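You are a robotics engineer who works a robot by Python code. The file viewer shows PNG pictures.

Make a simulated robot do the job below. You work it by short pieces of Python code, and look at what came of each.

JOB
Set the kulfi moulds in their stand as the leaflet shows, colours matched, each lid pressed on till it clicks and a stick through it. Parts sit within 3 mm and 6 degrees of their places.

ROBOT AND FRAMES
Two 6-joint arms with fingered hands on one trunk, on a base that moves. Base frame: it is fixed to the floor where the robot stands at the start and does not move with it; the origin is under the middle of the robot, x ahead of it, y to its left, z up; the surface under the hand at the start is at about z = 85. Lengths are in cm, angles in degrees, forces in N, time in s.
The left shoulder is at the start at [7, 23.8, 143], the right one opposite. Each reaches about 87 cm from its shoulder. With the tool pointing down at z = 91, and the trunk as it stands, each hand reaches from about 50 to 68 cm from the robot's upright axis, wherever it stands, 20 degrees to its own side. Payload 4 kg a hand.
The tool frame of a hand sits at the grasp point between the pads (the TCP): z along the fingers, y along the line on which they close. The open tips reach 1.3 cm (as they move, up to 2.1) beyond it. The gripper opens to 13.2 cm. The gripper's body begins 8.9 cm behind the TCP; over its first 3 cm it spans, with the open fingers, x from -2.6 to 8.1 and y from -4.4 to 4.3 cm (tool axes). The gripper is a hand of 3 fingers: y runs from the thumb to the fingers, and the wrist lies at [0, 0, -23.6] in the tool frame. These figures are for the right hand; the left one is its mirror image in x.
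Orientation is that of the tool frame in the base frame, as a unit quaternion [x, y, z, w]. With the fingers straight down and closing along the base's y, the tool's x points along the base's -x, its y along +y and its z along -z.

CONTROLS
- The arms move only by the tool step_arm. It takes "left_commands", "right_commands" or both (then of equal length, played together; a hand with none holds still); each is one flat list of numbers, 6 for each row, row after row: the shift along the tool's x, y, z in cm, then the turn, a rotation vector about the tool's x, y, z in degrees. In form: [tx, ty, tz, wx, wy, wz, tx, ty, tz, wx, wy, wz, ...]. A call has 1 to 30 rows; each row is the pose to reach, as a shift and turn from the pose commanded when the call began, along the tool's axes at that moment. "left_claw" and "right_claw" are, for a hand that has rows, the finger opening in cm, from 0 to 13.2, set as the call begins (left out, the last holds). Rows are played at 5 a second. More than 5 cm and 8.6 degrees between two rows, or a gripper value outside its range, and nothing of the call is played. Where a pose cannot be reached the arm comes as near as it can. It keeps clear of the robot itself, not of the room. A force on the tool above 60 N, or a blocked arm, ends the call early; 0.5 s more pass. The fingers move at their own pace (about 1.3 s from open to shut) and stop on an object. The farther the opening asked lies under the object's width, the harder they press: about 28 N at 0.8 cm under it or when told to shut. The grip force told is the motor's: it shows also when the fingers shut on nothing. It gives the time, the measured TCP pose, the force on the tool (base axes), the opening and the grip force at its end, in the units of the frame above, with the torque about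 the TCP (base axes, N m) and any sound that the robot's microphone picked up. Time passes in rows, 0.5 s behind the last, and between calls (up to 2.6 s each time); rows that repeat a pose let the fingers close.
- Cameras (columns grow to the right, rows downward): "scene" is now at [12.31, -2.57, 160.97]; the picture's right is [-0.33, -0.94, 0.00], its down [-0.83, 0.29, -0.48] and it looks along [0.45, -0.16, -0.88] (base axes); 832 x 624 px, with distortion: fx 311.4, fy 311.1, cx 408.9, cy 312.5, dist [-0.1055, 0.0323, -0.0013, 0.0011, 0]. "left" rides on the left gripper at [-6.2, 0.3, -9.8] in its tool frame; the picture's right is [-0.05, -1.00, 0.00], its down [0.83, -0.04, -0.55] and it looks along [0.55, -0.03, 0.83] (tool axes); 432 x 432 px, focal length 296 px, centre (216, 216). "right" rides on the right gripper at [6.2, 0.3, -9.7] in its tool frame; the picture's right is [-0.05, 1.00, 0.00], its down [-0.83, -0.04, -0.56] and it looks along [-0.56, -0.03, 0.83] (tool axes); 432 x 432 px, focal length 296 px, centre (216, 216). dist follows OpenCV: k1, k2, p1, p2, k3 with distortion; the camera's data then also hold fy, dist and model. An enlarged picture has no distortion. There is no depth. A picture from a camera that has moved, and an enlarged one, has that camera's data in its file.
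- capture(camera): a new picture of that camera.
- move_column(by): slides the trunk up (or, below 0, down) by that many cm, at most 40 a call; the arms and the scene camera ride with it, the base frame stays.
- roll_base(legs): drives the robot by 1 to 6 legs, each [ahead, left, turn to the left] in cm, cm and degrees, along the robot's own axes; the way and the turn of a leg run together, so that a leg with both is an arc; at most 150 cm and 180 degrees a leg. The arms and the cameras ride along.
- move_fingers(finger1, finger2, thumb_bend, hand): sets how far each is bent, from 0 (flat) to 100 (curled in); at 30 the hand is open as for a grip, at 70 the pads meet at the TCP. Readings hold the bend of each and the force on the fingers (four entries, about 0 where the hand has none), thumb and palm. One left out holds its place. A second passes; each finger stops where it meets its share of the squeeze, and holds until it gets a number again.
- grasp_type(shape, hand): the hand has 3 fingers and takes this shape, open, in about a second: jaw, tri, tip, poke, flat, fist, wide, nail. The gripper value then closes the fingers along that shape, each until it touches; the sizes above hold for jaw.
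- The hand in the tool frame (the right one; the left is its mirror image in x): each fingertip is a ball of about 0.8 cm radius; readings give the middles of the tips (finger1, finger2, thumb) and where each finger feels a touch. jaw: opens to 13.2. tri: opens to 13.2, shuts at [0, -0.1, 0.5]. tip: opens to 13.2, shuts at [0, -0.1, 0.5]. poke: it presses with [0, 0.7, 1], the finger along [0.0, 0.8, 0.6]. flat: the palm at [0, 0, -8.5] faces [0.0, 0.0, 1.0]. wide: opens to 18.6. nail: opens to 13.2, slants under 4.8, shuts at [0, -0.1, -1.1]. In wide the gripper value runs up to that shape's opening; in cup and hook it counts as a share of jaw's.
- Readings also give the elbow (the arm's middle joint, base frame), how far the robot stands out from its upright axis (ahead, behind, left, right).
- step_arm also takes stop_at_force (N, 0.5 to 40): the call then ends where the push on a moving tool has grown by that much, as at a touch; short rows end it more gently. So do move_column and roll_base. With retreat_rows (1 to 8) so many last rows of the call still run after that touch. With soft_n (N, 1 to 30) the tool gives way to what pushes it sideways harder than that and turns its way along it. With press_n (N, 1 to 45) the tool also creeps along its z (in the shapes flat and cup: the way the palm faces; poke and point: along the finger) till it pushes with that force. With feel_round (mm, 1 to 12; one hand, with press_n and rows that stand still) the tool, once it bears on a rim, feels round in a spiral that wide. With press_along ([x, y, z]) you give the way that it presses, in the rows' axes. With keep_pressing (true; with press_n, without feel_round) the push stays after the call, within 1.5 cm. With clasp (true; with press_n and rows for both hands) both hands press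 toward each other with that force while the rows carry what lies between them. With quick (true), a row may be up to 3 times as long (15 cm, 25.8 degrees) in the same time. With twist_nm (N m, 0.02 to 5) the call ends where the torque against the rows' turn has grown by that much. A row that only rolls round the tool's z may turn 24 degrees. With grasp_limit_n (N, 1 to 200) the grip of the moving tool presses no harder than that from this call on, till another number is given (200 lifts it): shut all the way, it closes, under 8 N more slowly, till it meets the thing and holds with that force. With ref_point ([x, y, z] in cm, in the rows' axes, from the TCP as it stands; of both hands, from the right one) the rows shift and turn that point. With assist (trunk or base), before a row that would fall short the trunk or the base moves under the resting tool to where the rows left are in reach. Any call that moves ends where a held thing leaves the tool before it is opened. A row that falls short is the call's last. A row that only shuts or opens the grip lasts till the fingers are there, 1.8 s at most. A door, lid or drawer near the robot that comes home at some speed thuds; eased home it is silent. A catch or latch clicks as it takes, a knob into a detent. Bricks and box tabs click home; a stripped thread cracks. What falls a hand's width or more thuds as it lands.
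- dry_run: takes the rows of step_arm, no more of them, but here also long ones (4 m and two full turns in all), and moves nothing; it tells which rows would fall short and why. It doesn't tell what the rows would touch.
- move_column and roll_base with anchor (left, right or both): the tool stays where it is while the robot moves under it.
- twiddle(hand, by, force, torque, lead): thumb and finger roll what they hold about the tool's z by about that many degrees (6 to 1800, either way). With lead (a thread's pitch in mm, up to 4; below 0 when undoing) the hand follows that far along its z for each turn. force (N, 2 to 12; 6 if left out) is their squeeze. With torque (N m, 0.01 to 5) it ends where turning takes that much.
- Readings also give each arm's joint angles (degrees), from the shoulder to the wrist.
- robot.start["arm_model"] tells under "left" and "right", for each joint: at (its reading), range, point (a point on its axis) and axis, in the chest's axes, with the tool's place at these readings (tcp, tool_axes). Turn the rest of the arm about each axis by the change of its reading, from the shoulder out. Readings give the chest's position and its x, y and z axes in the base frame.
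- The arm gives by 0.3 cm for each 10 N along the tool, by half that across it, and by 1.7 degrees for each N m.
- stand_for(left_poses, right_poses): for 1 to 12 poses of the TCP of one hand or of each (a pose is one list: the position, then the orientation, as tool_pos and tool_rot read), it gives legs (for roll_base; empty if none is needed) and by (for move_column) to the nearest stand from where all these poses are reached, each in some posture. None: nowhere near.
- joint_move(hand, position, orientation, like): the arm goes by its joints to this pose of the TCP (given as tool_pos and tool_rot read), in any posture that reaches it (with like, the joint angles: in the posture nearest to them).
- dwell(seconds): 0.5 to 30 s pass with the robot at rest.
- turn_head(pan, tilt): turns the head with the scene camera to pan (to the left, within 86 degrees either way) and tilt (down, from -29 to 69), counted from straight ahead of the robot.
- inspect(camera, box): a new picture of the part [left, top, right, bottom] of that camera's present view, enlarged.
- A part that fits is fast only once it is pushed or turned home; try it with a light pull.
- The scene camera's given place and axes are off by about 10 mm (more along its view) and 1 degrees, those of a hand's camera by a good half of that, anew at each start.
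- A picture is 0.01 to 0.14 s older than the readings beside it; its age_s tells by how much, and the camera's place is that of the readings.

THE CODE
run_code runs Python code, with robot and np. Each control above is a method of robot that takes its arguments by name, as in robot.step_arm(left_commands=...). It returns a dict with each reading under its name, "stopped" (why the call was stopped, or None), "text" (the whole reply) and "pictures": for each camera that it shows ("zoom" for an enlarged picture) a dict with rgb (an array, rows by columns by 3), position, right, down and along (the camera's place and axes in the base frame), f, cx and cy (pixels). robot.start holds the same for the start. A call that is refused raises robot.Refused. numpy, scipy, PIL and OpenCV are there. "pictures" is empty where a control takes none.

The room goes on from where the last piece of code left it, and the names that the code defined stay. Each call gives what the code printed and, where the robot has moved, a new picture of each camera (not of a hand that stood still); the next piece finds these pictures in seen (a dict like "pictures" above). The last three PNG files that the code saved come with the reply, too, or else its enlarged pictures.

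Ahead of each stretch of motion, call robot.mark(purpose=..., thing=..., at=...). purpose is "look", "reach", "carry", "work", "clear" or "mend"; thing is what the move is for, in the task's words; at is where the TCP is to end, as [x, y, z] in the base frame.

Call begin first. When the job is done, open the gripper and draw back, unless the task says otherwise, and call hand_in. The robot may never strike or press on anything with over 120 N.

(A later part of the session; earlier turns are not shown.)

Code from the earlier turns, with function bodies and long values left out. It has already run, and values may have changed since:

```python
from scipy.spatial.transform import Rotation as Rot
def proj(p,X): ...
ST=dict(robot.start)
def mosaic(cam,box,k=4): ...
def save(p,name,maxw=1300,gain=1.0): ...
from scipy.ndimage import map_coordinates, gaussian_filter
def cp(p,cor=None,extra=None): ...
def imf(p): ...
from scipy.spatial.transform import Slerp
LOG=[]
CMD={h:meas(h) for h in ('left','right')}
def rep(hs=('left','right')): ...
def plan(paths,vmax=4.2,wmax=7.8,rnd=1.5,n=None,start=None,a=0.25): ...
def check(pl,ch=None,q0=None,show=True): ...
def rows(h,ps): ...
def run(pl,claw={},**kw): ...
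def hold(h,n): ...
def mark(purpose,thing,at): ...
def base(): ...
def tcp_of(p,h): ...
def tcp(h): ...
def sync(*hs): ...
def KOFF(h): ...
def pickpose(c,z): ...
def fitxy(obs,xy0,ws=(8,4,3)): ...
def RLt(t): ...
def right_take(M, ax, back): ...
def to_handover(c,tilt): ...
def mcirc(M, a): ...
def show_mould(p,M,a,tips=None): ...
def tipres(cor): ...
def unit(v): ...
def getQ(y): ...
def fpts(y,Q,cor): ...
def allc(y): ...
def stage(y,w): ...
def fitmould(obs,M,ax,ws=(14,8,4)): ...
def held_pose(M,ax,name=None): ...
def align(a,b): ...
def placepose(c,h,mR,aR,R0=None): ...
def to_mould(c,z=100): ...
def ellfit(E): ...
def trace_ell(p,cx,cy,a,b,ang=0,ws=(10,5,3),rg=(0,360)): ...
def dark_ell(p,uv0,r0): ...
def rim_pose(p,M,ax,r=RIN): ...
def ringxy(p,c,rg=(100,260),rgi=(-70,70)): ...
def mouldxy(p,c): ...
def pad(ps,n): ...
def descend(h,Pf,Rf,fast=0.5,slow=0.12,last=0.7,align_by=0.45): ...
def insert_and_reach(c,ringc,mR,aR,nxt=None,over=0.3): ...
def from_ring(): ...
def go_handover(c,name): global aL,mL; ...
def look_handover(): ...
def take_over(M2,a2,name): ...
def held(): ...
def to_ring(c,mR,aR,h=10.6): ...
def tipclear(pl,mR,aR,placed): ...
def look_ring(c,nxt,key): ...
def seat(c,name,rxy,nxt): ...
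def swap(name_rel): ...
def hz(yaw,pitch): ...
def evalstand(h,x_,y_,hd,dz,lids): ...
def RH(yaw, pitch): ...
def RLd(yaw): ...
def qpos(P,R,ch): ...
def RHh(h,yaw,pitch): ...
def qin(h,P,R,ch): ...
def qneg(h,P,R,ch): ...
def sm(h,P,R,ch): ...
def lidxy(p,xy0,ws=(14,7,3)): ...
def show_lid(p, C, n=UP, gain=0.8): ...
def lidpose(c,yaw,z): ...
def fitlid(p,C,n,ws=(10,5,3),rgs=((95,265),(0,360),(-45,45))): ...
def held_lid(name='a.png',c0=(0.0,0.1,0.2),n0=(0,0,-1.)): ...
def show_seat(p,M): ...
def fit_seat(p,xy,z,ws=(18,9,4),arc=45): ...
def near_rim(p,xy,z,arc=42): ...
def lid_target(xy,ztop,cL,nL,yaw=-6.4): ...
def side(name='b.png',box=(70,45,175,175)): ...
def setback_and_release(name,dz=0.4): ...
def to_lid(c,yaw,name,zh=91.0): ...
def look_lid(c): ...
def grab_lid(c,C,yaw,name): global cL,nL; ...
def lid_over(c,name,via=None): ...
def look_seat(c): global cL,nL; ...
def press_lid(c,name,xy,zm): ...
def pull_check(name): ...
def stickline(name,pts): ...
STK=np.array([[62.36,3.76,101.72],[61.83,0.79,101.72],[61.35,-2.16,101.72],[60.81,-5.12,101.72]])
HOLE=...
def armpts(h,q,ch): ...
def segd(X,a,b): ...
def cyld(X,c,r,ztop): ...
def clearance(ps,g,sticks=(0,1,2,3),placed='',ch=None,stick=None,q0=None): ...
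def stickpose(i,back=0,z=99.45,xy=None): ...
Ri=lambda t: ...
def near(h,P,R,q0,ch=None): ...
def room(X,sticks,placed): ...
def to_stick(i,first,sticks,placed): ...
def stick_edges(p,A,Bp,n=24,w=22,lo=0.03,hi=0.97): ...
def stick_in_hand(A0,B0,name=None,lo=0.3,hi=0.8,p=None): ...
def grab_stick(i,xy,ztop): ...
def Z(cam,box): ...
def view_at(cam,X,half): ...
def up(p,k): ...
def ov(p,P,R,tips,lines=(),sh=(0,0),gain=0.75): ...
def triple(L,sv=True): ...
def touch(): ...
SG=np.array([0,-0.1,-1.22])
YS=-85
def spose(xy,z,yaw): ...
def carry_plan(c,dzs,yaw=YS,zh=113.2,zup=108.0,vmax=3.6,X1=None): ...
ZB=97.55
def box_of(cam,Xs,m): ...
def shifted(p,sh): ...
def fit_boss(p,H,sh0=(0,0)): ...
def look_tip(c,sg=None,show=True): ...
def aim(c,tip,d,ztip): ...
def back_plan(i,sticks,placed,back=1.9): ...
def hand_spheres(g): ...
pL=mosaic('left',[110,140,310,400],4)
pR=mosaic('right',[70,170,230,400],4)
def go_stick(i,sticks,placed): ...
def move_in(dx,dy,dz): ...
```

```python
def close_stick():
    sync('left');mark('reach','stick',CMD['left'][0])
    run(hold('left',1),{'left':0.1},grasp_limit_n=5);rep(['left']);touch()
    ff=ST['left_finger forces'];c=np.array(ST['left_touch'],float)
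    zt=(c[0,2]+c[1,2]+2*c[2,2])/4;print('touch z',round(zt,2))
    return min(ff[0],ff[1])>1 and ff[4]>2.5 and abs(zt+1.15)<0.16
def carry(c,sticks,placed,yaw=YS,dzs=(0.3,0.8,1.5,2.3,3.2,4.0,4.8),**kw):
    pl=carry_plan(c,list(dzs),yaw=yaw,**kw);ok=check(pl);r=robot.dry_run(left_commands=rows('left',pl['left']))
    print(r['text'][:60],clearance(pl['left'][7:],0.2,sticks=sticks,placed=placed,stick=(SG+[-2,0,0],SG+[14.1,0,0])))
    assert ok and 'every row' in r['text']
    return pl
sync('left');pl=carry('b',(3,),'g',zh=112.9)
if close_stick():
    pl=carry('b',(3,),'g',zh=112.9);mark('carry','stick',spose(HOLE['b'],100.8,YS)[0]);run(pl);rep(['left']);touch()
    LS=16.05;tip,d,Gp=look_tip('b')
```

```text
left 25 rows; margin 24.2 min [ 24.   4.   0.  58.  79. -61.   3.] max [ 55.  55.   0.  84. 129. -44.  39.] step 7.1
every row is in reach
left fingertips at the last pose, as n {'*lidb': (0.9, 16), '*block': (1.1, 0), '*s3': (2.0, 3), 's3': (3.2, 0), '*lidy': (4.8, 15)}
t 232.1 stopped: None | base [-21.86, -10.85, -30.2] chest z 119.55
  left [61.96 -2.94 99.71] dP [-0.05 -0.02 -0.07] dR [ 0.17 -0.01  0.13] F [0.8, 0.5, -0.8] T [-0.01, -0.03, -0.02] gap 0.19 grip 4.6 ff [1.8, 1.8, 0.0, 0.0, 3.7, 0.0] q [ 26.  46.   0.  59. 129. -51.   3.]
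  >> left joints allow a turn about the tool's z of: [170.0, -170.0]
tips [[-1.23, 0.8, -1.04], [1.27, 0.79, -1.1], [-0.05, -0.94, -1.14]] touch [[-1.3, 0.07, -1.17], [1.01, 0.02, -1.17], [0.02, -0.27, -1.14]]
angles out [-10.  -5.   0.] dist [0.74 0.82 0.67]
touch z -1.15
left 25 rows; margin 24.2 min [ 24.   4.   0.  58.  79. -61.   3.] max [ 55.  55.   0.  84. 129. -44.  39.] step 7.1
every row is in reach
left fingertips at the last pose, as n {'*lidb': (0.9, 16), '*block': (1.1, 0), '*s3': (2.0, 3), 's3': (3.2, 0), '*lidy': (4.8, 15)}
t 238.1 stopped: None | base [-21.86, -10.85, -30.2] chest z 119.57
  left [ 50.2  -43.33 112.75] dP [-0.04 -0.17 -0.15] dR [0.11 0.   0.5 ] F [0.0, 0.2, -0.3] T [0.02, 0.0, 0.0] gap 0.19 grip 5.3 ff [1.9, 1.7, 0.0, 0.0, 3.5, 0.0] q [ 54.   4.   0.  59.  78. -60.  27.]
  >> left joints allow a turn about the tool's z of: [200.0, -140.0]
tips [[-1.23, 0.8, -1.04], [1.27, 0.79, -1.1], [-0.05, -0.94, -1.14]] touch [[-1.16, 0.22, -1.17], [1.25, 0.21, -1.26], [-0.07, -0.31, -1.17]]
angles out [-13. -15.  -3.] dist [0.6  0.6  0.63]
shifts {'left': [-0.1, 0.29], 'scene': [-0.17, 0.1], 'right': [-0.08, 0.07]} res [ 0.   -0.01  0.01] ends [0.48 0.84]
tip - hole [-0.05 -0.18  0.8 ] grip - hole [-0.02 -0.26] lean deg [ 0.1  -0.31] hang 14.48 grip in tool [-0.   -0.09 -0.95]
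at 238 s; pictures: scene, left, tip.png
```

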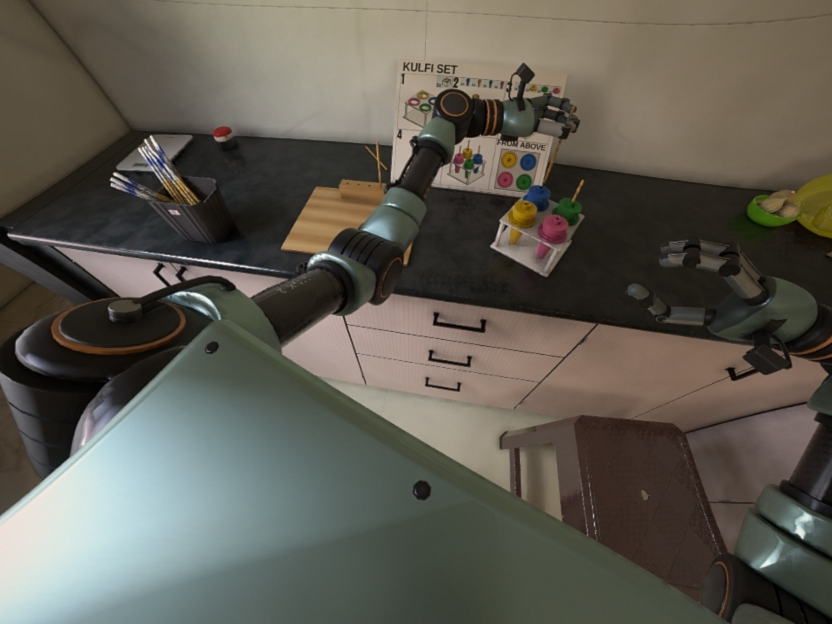

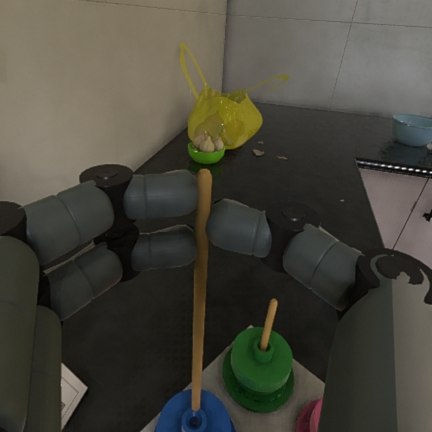

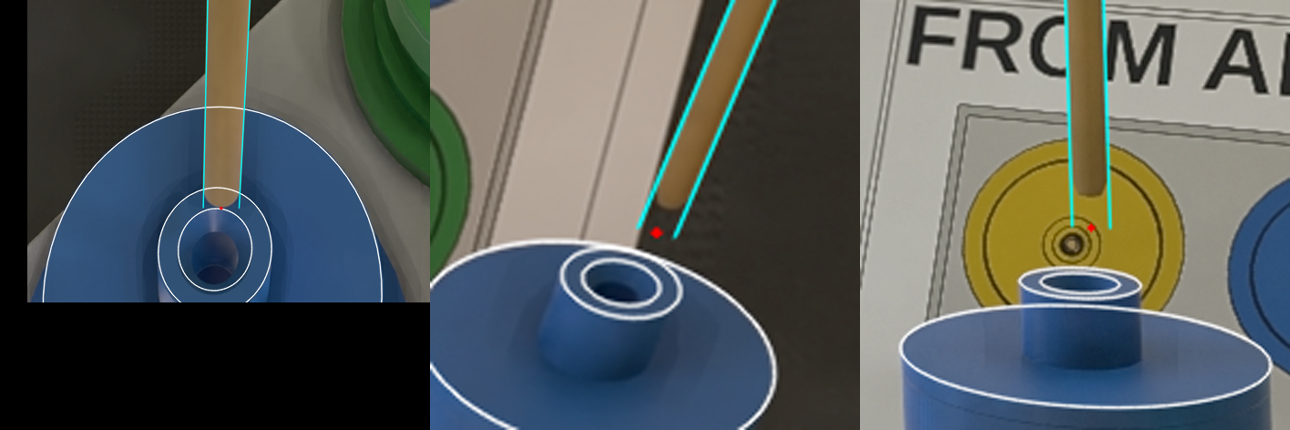

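```python
def feed(c,tip,d,zend,nslow=6,force=2.0):
    sync('left');Pf,Rf=aim(c,tip,d,ZB+0.1)
    ps=descend('left',Pf,Rf,fast=0.4,slow=0.25,last=0.3,align_by=0.7)
    n=30-len(ps)-nslow;z1=zend+0.15*nslow;n=min(n,int(np.ceil((Pf[2]-z1)/0.48)))
    ps+=[(np.r_[Pf[:2],z],Rf) for z in np.linspace(Pf[2],z1,n+1)[1:]]+[(np.r_[Pf[:2],z],Rf) for z in np.linspace(z1,zend,nslow+1)[1:]]
    print(len(ps),np.round(-np.diff([p[2] for p,r in ps]),2).tolist());assert check({'left':ps})
    mark('carry','stick',ps[-1][0]);run({'left':ps},stop_at_force=force);rep(['left']);touch()
tip=tip-d*0.48
feed('b',tip,d,100.55)
pL=mosaic('left',[110,140,310,400],4);save(pL,'l1.png',gain=1.2)
pR=mosaic('right',[70,170,230,400],4);save(np.ascontiguousarray(np.rot90(pR['rgb'])),'r1.png',gain=1.2)
```

```text
30 [0.4, 0.3, 0.08, 0.51, 0.51, 0.51, 0.51, 0.51, 0.51, 0.51, 0.51, 0.51, 0.51, 0.51, 0.51, 0.51, 0.51, 0.51, 0.51, 0.51, 0.51, 0.51, 0.51, 0.15, 0.15, 0.15, 0.15, 0.15, 0.15]
left 30 rows; margin 22.5 min [ 49.   4.   0.  45.  79. -60.   5.] max [ 54.   5.   0.  58.  90. -58.  26.] step 1.1
t 244.8 stopped: stopped in row 30 (left hand): the force on the tool changed by as much as was asked; the commanded pose now lies on the row's line, as far along as the tool got | base [-21.86, -10.85, -30.2] chest z 119.57
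  left [ 50.3  -42.98 100.62] dP [0. 0. 0.] dR [0. 0. 0.] F [1.6, -0.4, 1.4] T [-0.01, 0.03, 0.02] gap 0.04 grip 5.7 ff [2.3, 2.5, 0.1, 0.1, 4.6, 0.0] q [ 49.   4.   0.  46.  89. -58.   6.]
  >> left joints allow a turn about the tool's z of: [170.0, -160.0] | stopped in row 30 (left hand): the force on the tool changed by as much as was asked; the commanded pose now lies on the row's line, as far along as the tool got
tips [[-1.23, 0.8, -1.04], [1.22, 0.74, -1.06], [0.0, -0.98, -1.05]] touch [[-1.22, 0.17, -1.11], [1.04, 0.09, -1.08], [0.1, -0.26, -1.05]]
angles out [-6. -2.  0.] dist [0.63 0.67 0.73]
at 245 s; pictures: scene, left, l1.png, r1.png
```

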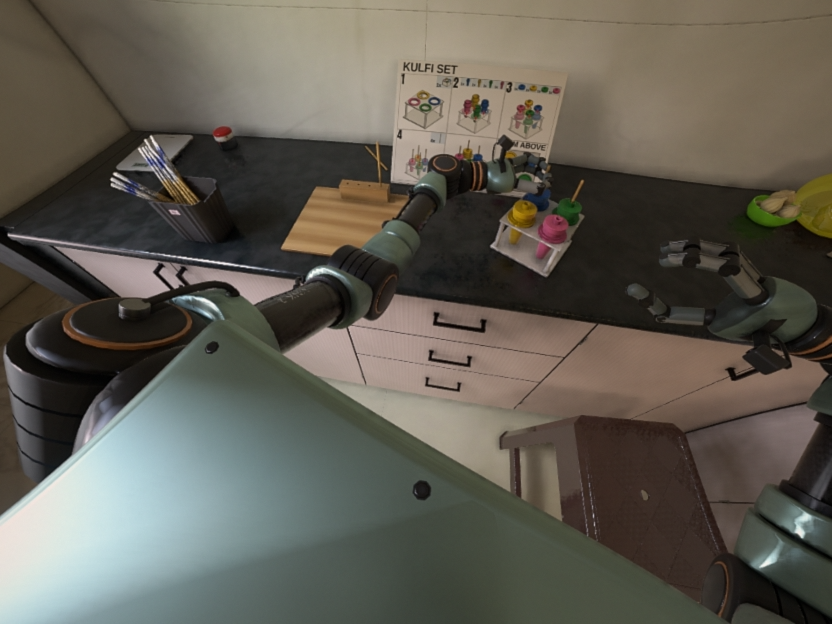

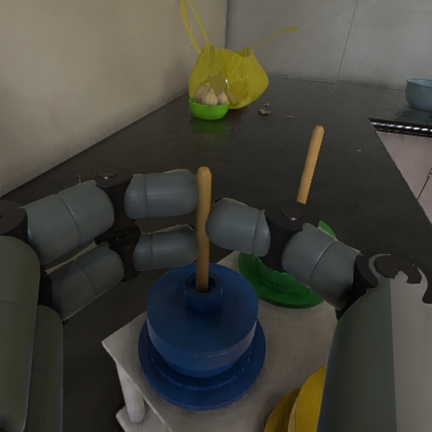

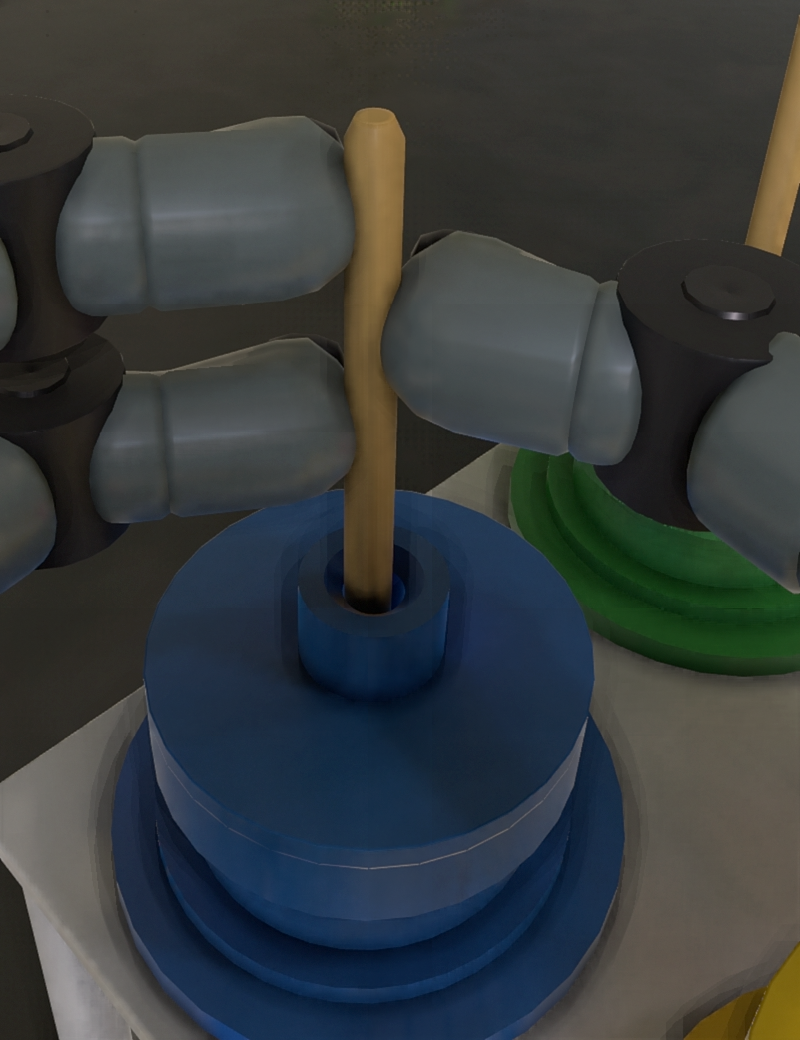

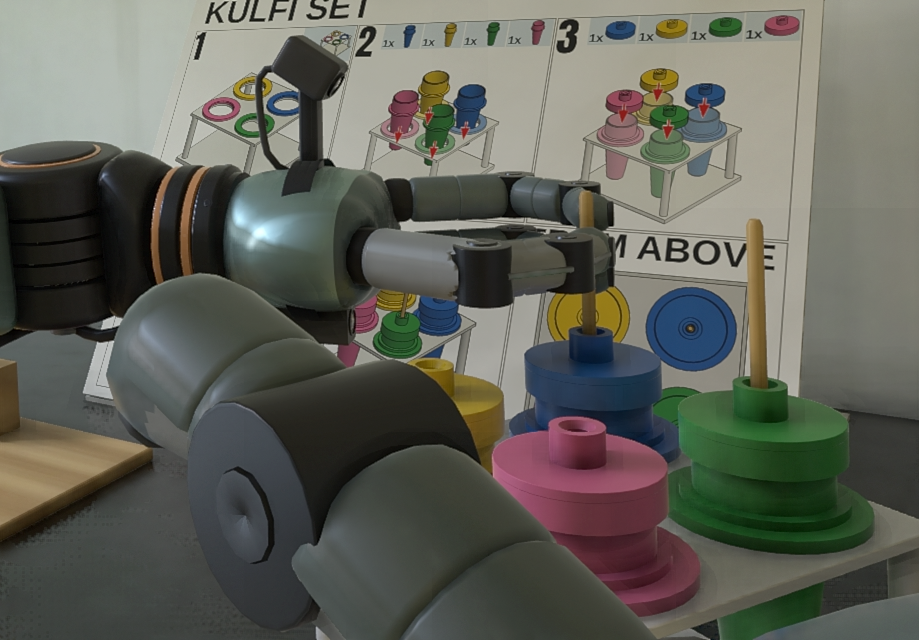

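```python
mark('clear','stick',CMD['left'][0]);run(hold('left',1),{'left':1.8});rep(['left'])
assert ST['left_finger_gap']>1.4
T3=go_stick(3,(3,),'gb')
def stick_tops(cs):
    """height of each placed stick's top over its boss, from the side view"""
    for c in cs:
        H=HOLE[c];o=[]
        for cam,k,m in (('right',6,30),('scene',6,22)):
            try:
                p=mosaic(cam,box_of(cam,[np.r_[H,103.5],np.r_[H,96.5]],m),k);imf(p);sh,spec,kk=fit_boss(p,H);ps=shifted(p,sh);q=cp(ps)
                E=stick_edges(ps,np.r_[H,98.0],np.r_[H,102.4],n=12,w=int(0.4*kk));a=np.polyfit(E[:,5],E[:,6],1)
                zs=np.arange(101.8,104,0.02);U=proj(q,np.array([np.r_[H,z] for z in zs]));tn=unit(U[-1]-U[0]);U=U+np.polyval(a,(zs-98)/4.4)[:,None]*np.array([tn[1],-tn[0]])
                F=imf(ps);y=np.stack([map_coordinates(F[...,j],[U[:,1],U[:,0]],order=1) for j in range(3)],1);g=np.linalg.norm(y[:-6]-y[6:],axis=1)
                o.append((cam,round(zs[3:-3][g.argmax()]-ZB,2),'lean',round(float(np.degrees(a[0]/kk/4.4)),1)))
            except Exception as e:o.append((cam,str(e)))
        print(c,o)
stick_tops('gb')
```

```text
t 246.6 stopped: None | base [-21.86, -10.85, -30.2] chest z 119.57
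  left [ 50.26 -42.98 100.66] dP [-0.04  0.    0.04] dR [ 0.    0.   -0.23] F [0.9, -0.1, 0.0] T [0.02, 0.03, 0.01] gap 1.69 grip 0.0 ff [0.1, 0.1, 0.0, 0.1, 0.0, 0.0] q [ 49.   4.   0.  46.  89. -58.   6.]
  >> left joints allow a turn about the tool's z of: [170.0, -160.0]
left 18 rows; margin 22.8 min [ 22.   4.   0.  47.  86. -60.   5.] max [ 50.  51.   0.  77. 129. -45.  28.] step 5.5
{'stb': (0.4, 0), 's3': (1.3, 17), 'lidb': (2.1, 0), 'lidy': (2.7, 0), 'stand': (4.4, 0)}
[[50.3, -42.7, 101.6], [50.3, -42.0, 103.1], [50.3, -40.7, 105.2], [50.6, -38.4, 106.9], [51.5, -35.1, 107.2], [52.4, -31.8, 107.4], [53.4, -28.4, 107.5], [54.3, -25.0, 107.7], [55.2, -21.7, 107.8], [56.1, -18.3, 107.9], [57.1, -15.0, 107.9], [58.1, -11.6, 107.7], [59.1, -8.3, 107.5], [60.0, -5.1, 107.1], [60.4, -4.3, 104.8], [60.5, -4.3, 102.4], [60.5, -4.4, 100.7], [60.6, -4.4, 99.8]]
t 250.6 stopped: None | base [-21.86, -10.85, -30.2] chest z 119.54
  left [60.64 -4.42 99.58] dP [ 0.05 -0.03 -0.22] dR [-0.25  0.05 -0.26] F [0.1, -0.3, -0.7] T [0.0, 0.05, 0.02] gap 1.69 grip 0.2 ff [0.0, 0.0, 0.0, 0.0, 0.1, 0.0] q [ 22.  46.   0.  64. 129. -47.   4.]
  >> left joints allow a turn about the tool's z of: [170.0, -160.0]
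model stick in tool [ 0.   -0.22  0.68]
g [('right', np.float64(5.31), 'lean', 4.1), ('scene', np.float64(5.35), 'lean', -0.1)]
b [('right', np.float64(5.29), 'lean', 1.4), ('scene', np.float64(5.45), 'lean', 0.0)]
at 251 s; pictures: scene, left, z2.png, z1.png, l1.png
```

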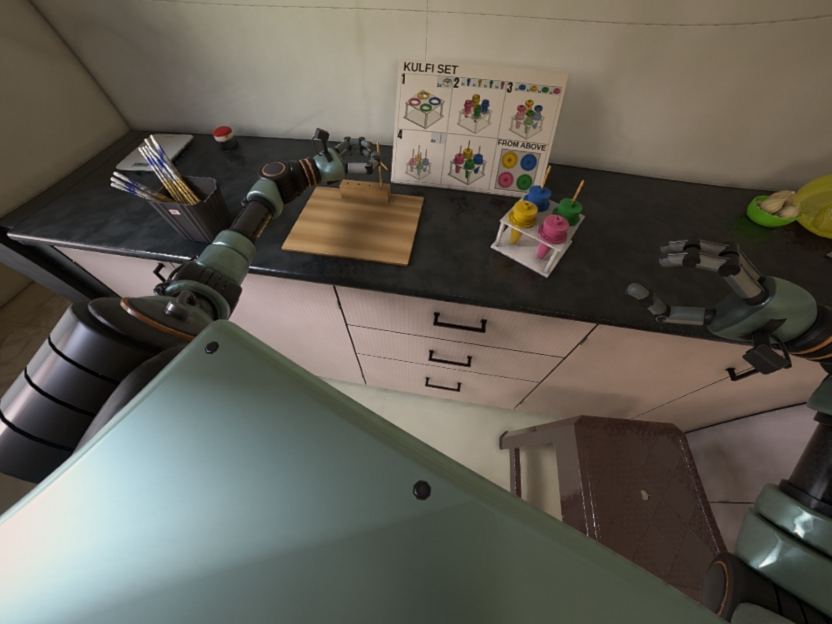

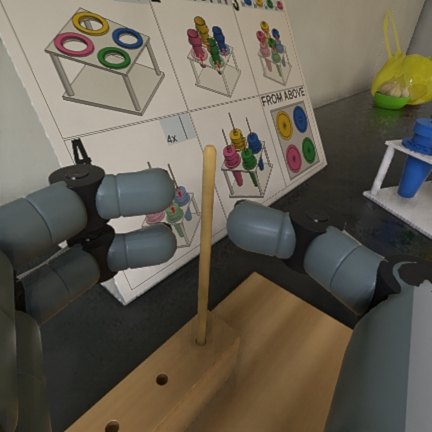

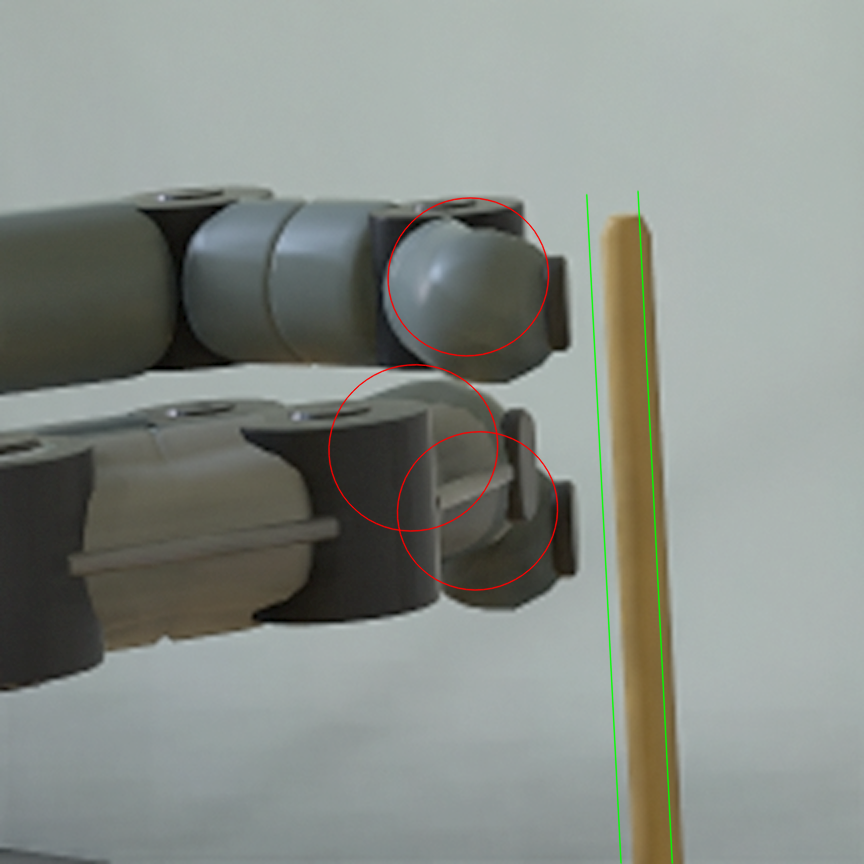

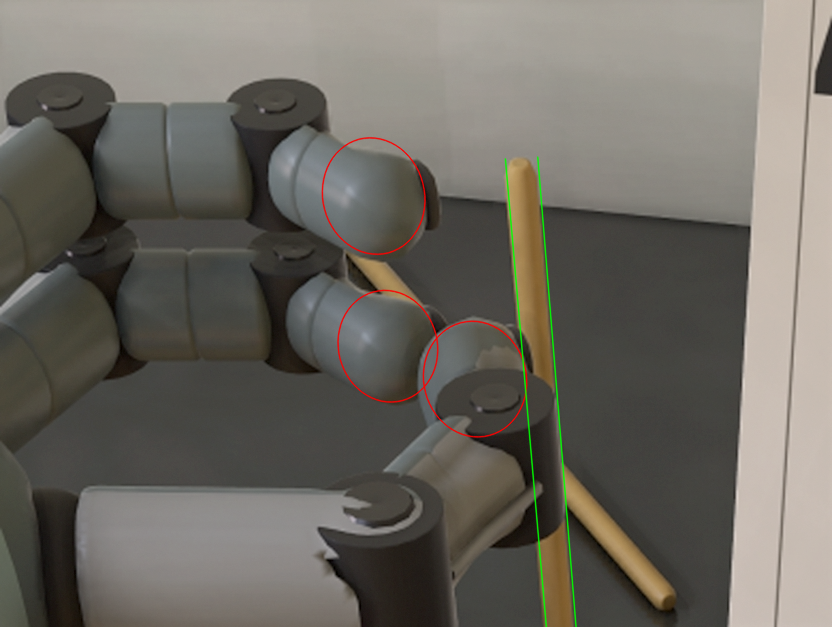

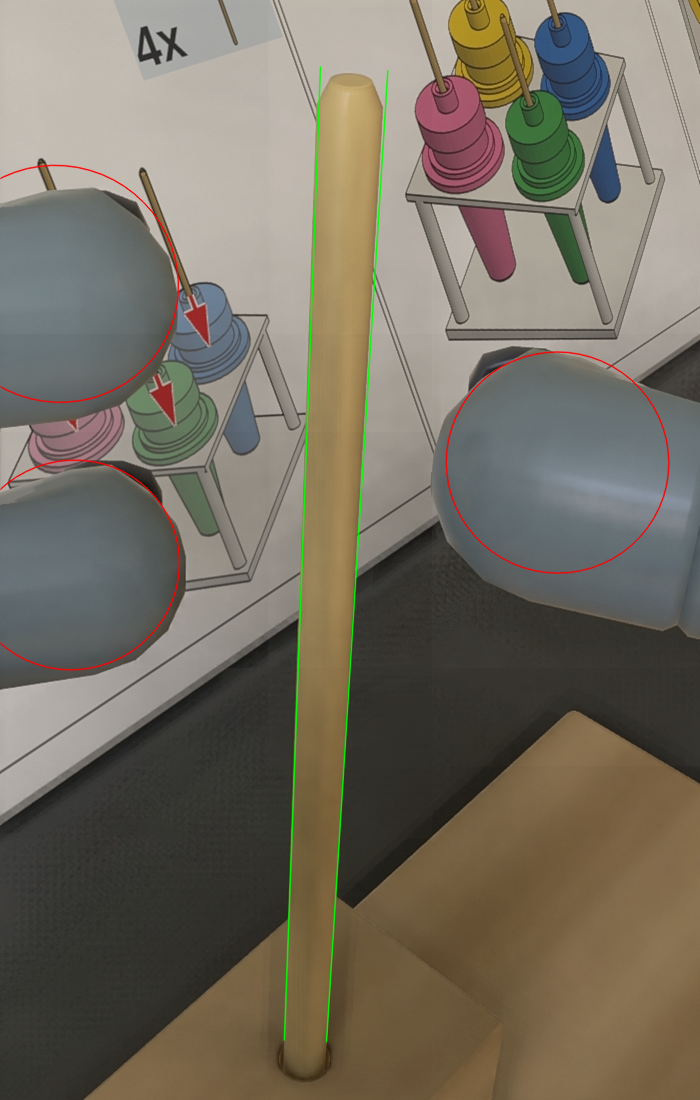

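```python
T3=move_in(-0.22,-0.11,1.75)
```

```text
t 252.4 stopped: None | base [-21.86, -10.85, -30.2] chest z 119.54
  left [61.45 -5.98 99.68] dP [-0.04 -0.1  -0.15] dR [ 0.13 -0.04  0.11] F [0.0, -0.2, -0.8] T [0.01, 0.01, 0.03] gap 1.69 grip 0.0 ff [0.1, 0.0, 0.1, 0.0, 0.0, 0.0] q [ 25.  44.   0.  63. 125. -47.   6.]
  >> left joints allow a turn about the tool's z of: [170.0, -160.0]
[[-1.25, 1.71, -1.03], [1.19, 1.75, -1.07], [0.02, -1.81, -1.16]]
at 252 s; pictures: scene, left, z2.png, z1.png, l1.png
```

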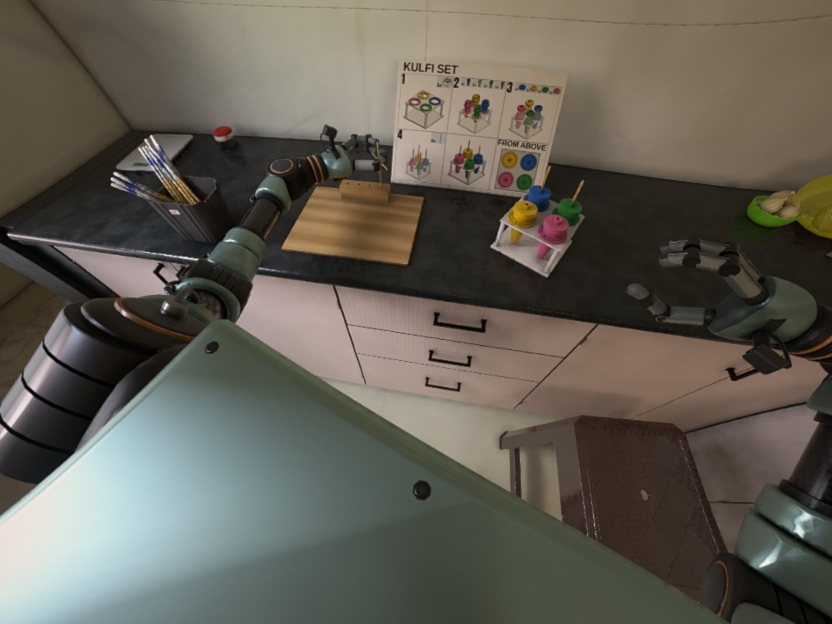

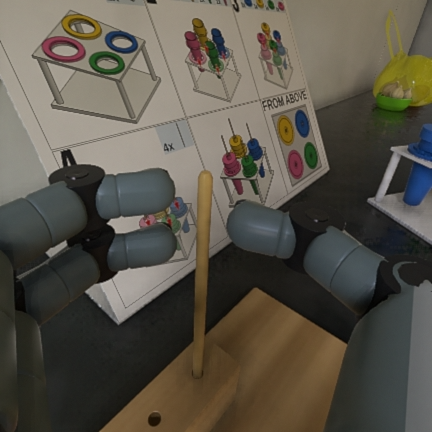

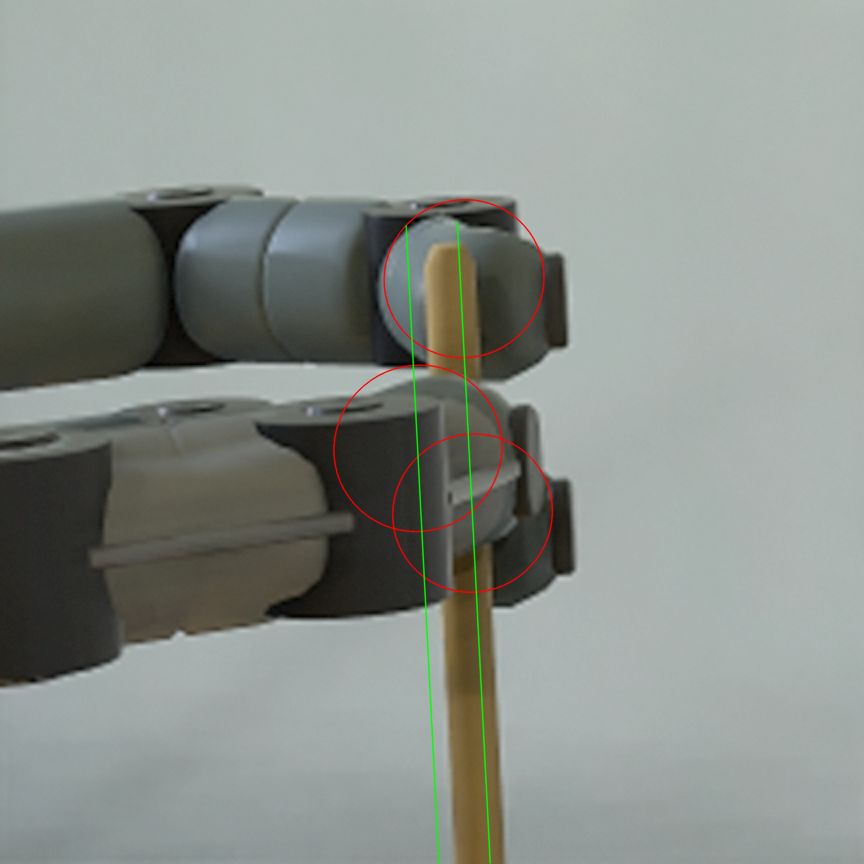

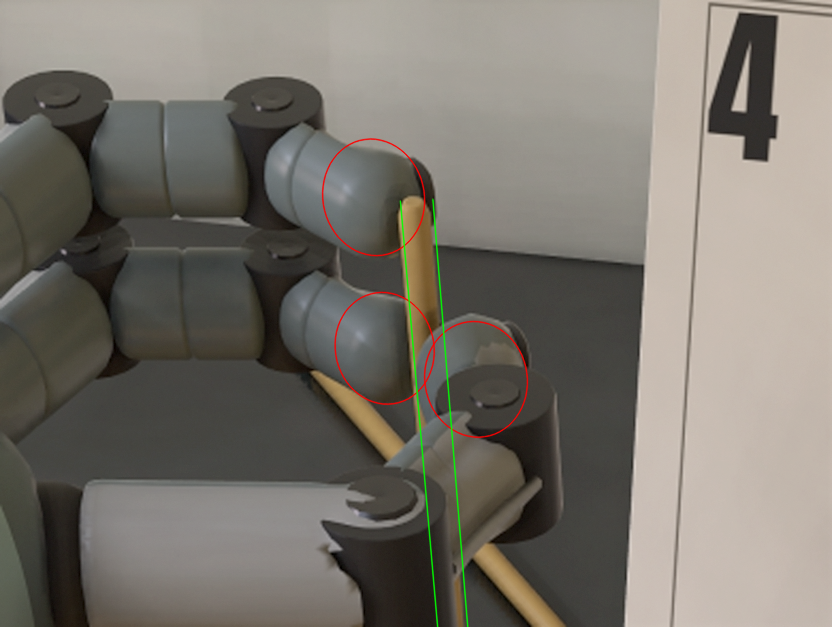

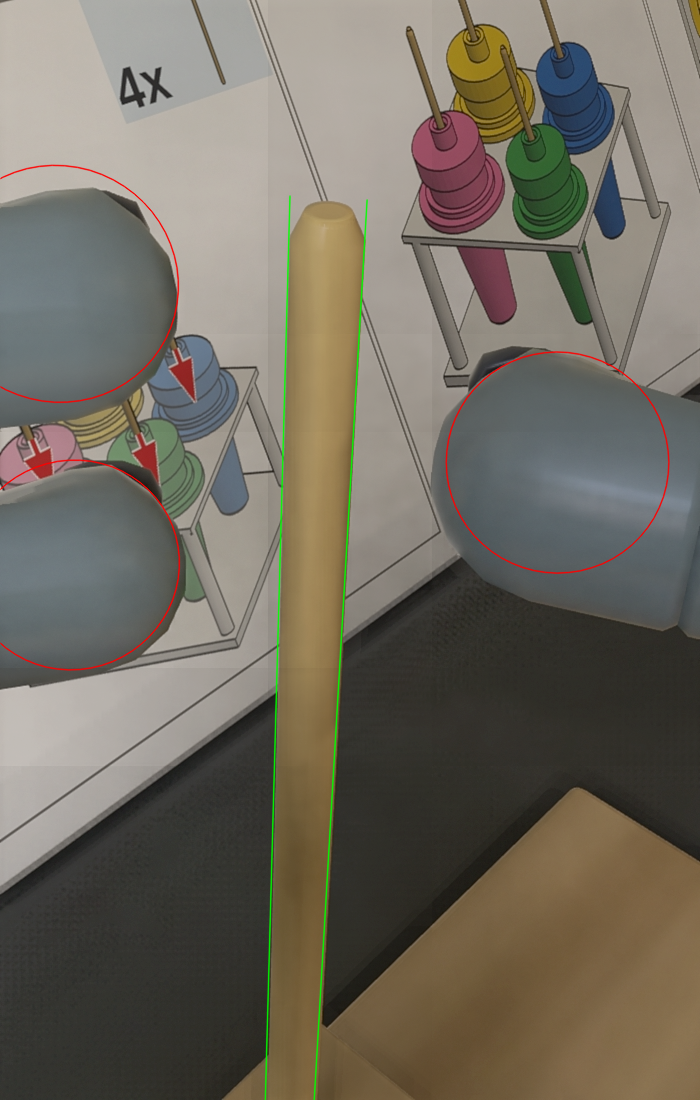

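```python
sync('left');pl=carry('p',(),'gb',yaw=-88,zh=113.1)
print(clearance([spose(HOLE['p'],z,-88) for z in (104,102,100.6)],1.8,sticks=(),placed='gb'))
if close_stick():
    pl=carry('p',(),'gb',yaw=-88,zh=113.1);mark('carry','stick',spose(HOLE['p'],100.8,-88)[0]);run(pl);rep(['left']);touch()
    tip,d,Gp=look_tip('p')
```

```text
left 26 rows; margin 13.6 min [ 25.  -3.   0.  63.  67. -64.   7.] max [ 41.  51.   0.  86. 125. -43.  42.] step 6.2
every row is in reach
left fingertips at the last pose, as n {'*lidp': (1.1, 18), '*block': (1.1, 0), '*lidy': (1.3, 14), '*stand': (5.0, 18), '*counter': (5.1, 0)}
{'lidy': (0.5, 2), 'lidp': (1.1, 2), 'lidb': (2.6, 2), 'lidg': (3.0, 2), 'stand': (3.1, 2)}
t 253.7 stopped: None | base [-21.86, -10.85, -30.2] chest z 119.54
  left [61.45 -5.99 99.7 ] dP [ 0.07 -0.03 -0.12] dR [-0.07 -0.16 -0.08] F [0.0, 0.2, 0.7] T [0.02, 0.0, -0.01] gap 0.23 grip 4.9 ff [1.7, 1.7, 0.0, 0.0, 3.6, 0.0] q [ 25.  44.   0.  63. 125. -47.   6.]
  >> left joints allow a turn about the tool's z of: [170.0, -160.0]
tips [[-1.21, 0.73, -1.11], [1.26, 0.81, -1.14], [0.02, -1.13, -1.26]] touch [[-1.11, 0.06, -1.22], [1.19, 0.07, -1.15], [0.04, -0.35, -1.24]]
angles out [-9. -1.  1.] dist [0.69 0.74 0.78]
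touch z -1.21
left 26 rows; margin 13.6 min [ 25.  -3.   0.  63.  67. -64.   7.] max [ 41.  51.   0.  86. 125. -43.  42.] step 6.2
every row is in reach
left fingertips at the last pose, as n {'*lidp': (1.1, 18), '*block': (1.1, 0), '*lidy': (1.3, 14), '*stand': (5.0, 18), '*counter': (5.1, 0)}
t 259.4 stopped: None | base [-21.86, -10.85, -30.2] chest z 119.51
  left [ 39.77 -44.47 113.13] dP [ 0.01 -0.17  0.03] dR [-0.22 -0.35  0.18] F [0.3, -0.1, -0.3] T [0.02, 0.0, 0.0] gap 0.11 grip 5.3 ff [1.7, 1.7, 0.1, 0.1, 3.5, 0.1] q [ 41.  -3.   0.  85.  68. -64.  40.]
  >> left joints allow a turn about the tool's z of: [210.0, -130.0]
tips [[-1.21, 0.73, -1.11], [1.21, 0.71, -1.14], [0.07, -1.08, -1.15]] touch [[-1.23, 0.11, -1.1], [1.1, 0.13, -1.03], [0.05, -0.45, -1.15]]
angles out [ 1. 11.  0.] dist [0.62 0.6  0.63]
shifts {'left': [-0.04, 0.35], 'scene': [-0.31, 0.12], 'right': [0.16, -0.16]} res [-0.    0.01 -0.01] ends [-0.02  0.06]
tip - hole [-0.16 -0.4   1.46] grip - hole [-0.04 -0.38] lean deg [0.47 0.08] hang 13.98 grip in tool [ 0.   -0.14 -0.92]
at 259 s; pictures: scene, left, tip.png
```

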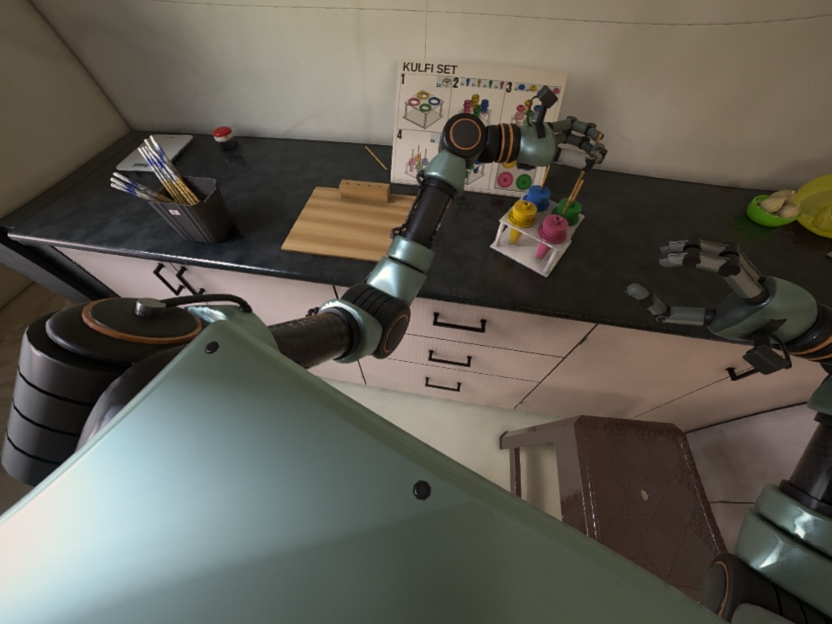

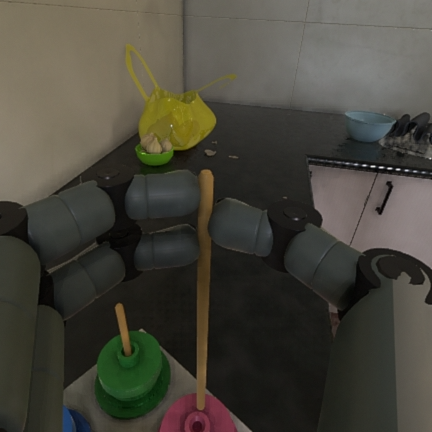

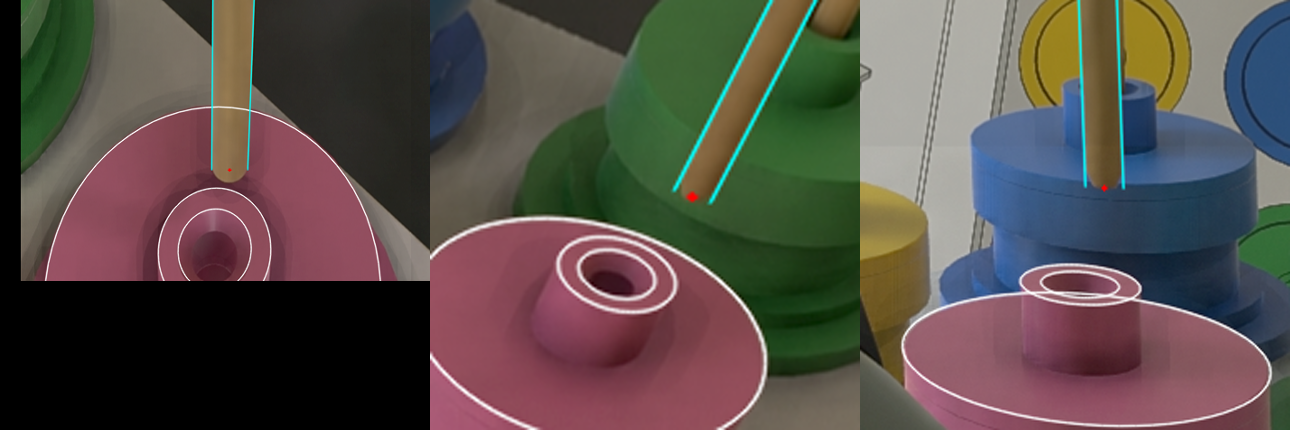

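```python
def feed(c,tip,d,zend,nslow=4,force=2.0):
    sync('left');P,R=CMD['left'];Pf,Rf=aim(c,tip,d,ZB+0.1);sl_=Slerp([0,1],Rot.from_matrix([R,Rf]))
    ps=[(np.r_[(P+(Pf-P)*a)[:2],P[2]+(Pf[2]-P[2])*b],sl_(a).as_matrix()) for a,b in ((0.35,0.18),(0.85,0.45),(1,0.73),(1,1))]
    n=30-len(ps)-nslow;z1=zend+0.15*nslow;n=min(n,int(np.ceil((Pf[2]-z1)/0.48)))
    ps+=[(np.r_[Pf[:2],z],Rf) for z in np.linspace(Pf[2],z1,n+1)[1:]]+[(np.r_[Pf[:2],z],Rf) for z in np.linspace(z1,zend,nslow+1)[1:]]
    print(len(ps),np.round(-np.diff([p[2] for p,r in ps]),2).tolist());assert check({'left':ps})
    mark('carry','stick',ps[-1][0]);run({'left':ps},stop_at_force=force);rep(['left']);touch()
feed('p',tip,d,100.6)
pL=mosaic('left',[110,140,310,400],4);save(pL,'l1.png',gain=1.2)
pR=mosaic('right',[50,170,230,400],4);save(np.ascontiguousarray(np.rot90(pR['rgb'])),'r1.png',gain=1.2)
```

```text
30 [0.37, 0.38, 0.37, 0.47, 0.47, 0.47, 0.47, 0.47, 0.47, 0.47, 0.47, 0.47, 0.47, 0.47, 0.47, 0.47, 0.47, 0.47, 0.47, 0.47, 0.47, 0.47, 0.47, 0.47, 0.47, 0.15, 0.15, 0.15, 0.15]
left 30 rows; margin 11.7 min [ 32.  -3.   0.  76.  68. -64.  20.] max [ 41.  -2.   0.  85.  77. -59.  39.] step 0.8
t 265.7 stopped: None | base [-21.86, -10.85, -30.2] chest z 119.51
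  left [ 39.83 -44.02 100.77] dP [ 0.04 -0.03  0.17] dR [-0.12 -0.03  0.08] F [-0.7, -0.9, 2.4] T [0.04, 0.01, 0.0] gap 0.03 grip 4.9 ff [2.4, 2.1, 0.0, 0.0, 4.5, 0.0] q [ 32.  -2.   0.  76.  77. -59.  20.]
  >> left joints allow a turn about the tool's z of: [190.0, -150.0]
tips [[-1.21, 0.73, -1.11], [1.21, 0.71, -1.14], [0.0, -1.14, -1.13]] touch [[-1.2, 0.08, -1.12], [1.25, 0.15, -1.15], [0.02, -0.38, -1.23]]
angles out [-1. -1. -7.] dist [0.65 0.56 0.77]
at 266 s; pictures: scene, left, l1.png, r1.png
```

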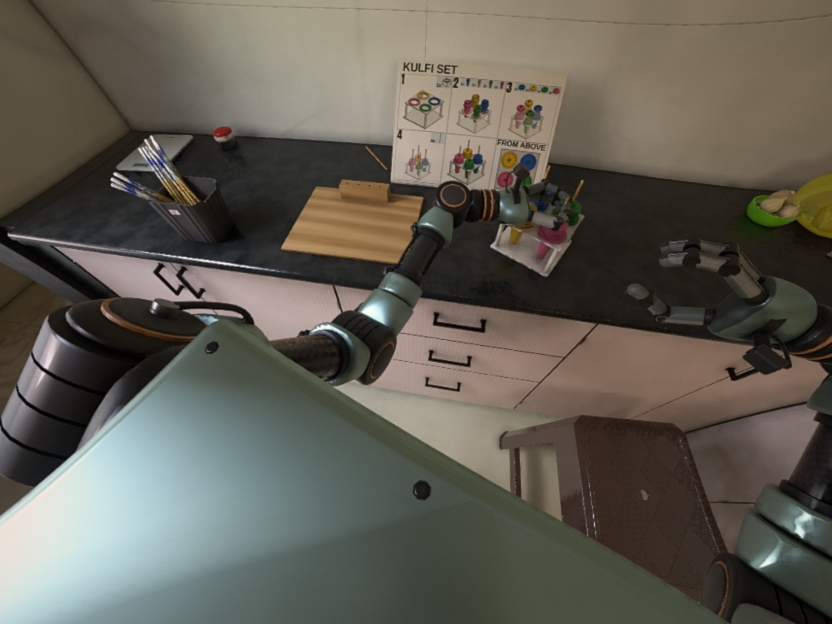

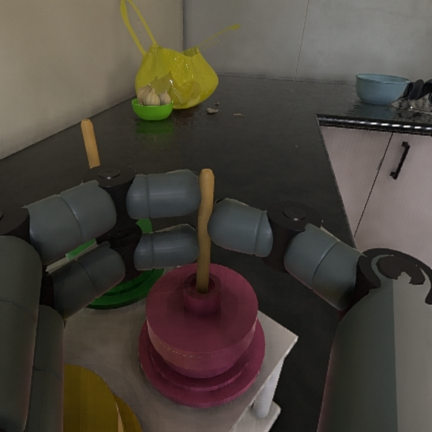

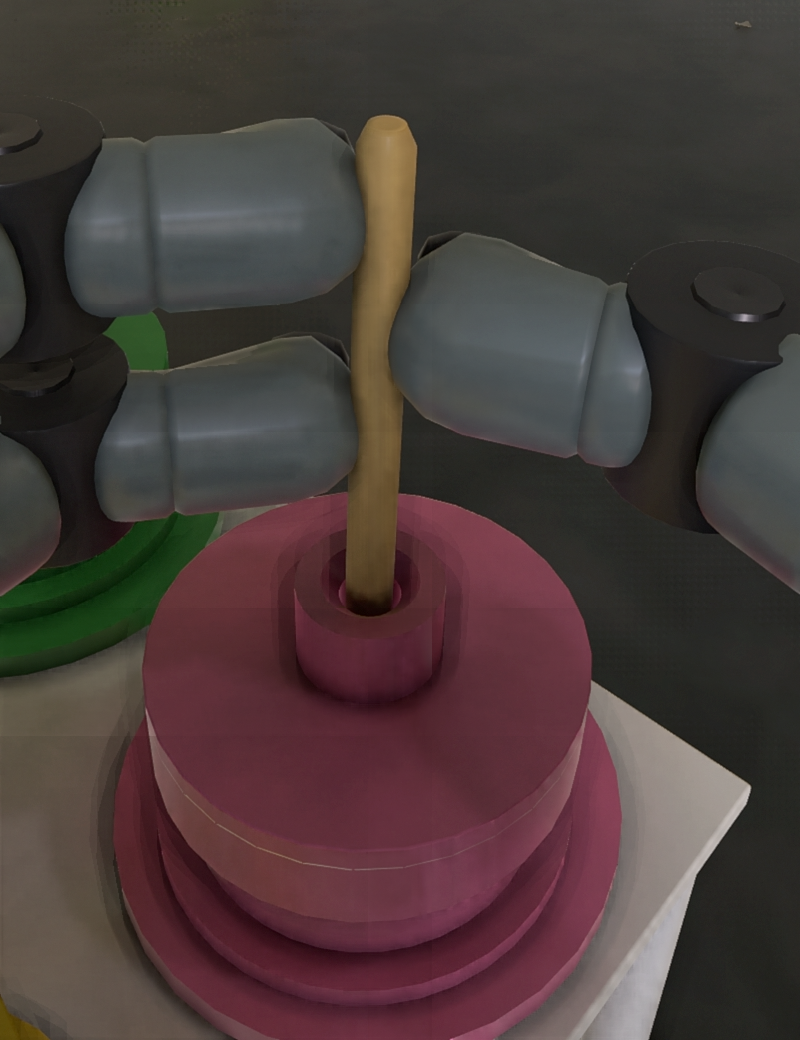

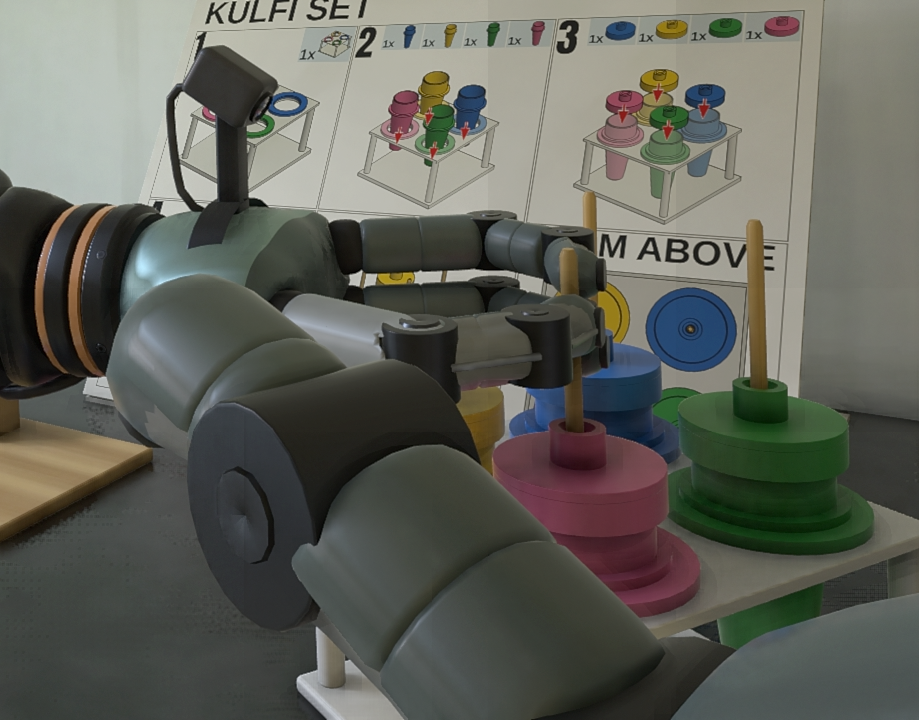

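```python
mark('clear','stick',CMD['left'][0]);run(hold('left',1),{'left':1.8});rep(['left'])
pS=mosaic('scene',[345,125,415,200],6);pS=up(pS,1.5);s=save(pS,'s1.png',gain=1.4);print(s,pS['rgb'].shape)
pF=mosaic('scene',[0,0,832,624],2);s=save(pF,'s2.png',gain=1.3);print(s,pF['rgb'].shape)
print(robot.start['stands out'],ST['stands out'])
for k in ('LEAFN','QREF','IDX'):print(k,globals()[k])
bs=[(round(l['st']['t'],1),l['st']['robot x, y, heading'],l['st']['chest position'][2],l['st']['stands out']) for l in LOG if 'robot x, y, heading' in l['st']]
last=None
for b in bs:
    if last is None or np.abs(np.array(b[1])-last).max()>1:print(b)
    last=np.array(b[1])
```

```text
t 267.5 stopped: None | base [-21.86, -10.85, -30.2] chest z 119.51
  left [ 39.71 -43.76 100.63] dP [-0.08  0.23  0.03] dR [-0.06 -0.08  0.14] F [0.7, -0.1, 0.5] T [0.0, -0.03, 0.01] gap 1.64 grip 0.1 ff [0.0, 0.0, 0.0, 0.0, 0.1, 0.0] q [ 32.  -2.   0.  76.  78. -59.  20.]
  >> left joints allow a turn about the tool's z of: [190.0, -150.0]
1 (940, 1248, 3)
0.7665094339622641 (1280, 1696, 3)
[72.6, 23.5, 30.3, 49.9] [73.7, 26.8, 29.4, 42.6]
LEAFN [-0.97  0.14  0.18]
QREF [ 20.   0.   0.  70.   0. -90.   0.]
IDX [0, 1, 3, 4, 5, 6]
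(1.3, [0.16, 0.11, 0.0], 148.8, [72.7, 23.5, 30.3, 49.9])
(10.2, [-8.59, -10.92, -11.0], 148.82, [63.1, 26.5, 29.9, 50.2])
(111.5, [-8.66, -10.78, -60.4], 148.79, [55.6, 26.5, 37.4, 37.5])
(186.5, [-21.84, -10.86, -30.2], 148.73, [70.3, 26.8, 42.0, 37.4])
at 268 s; pictures: scene, left, s1.png, s2.png
```

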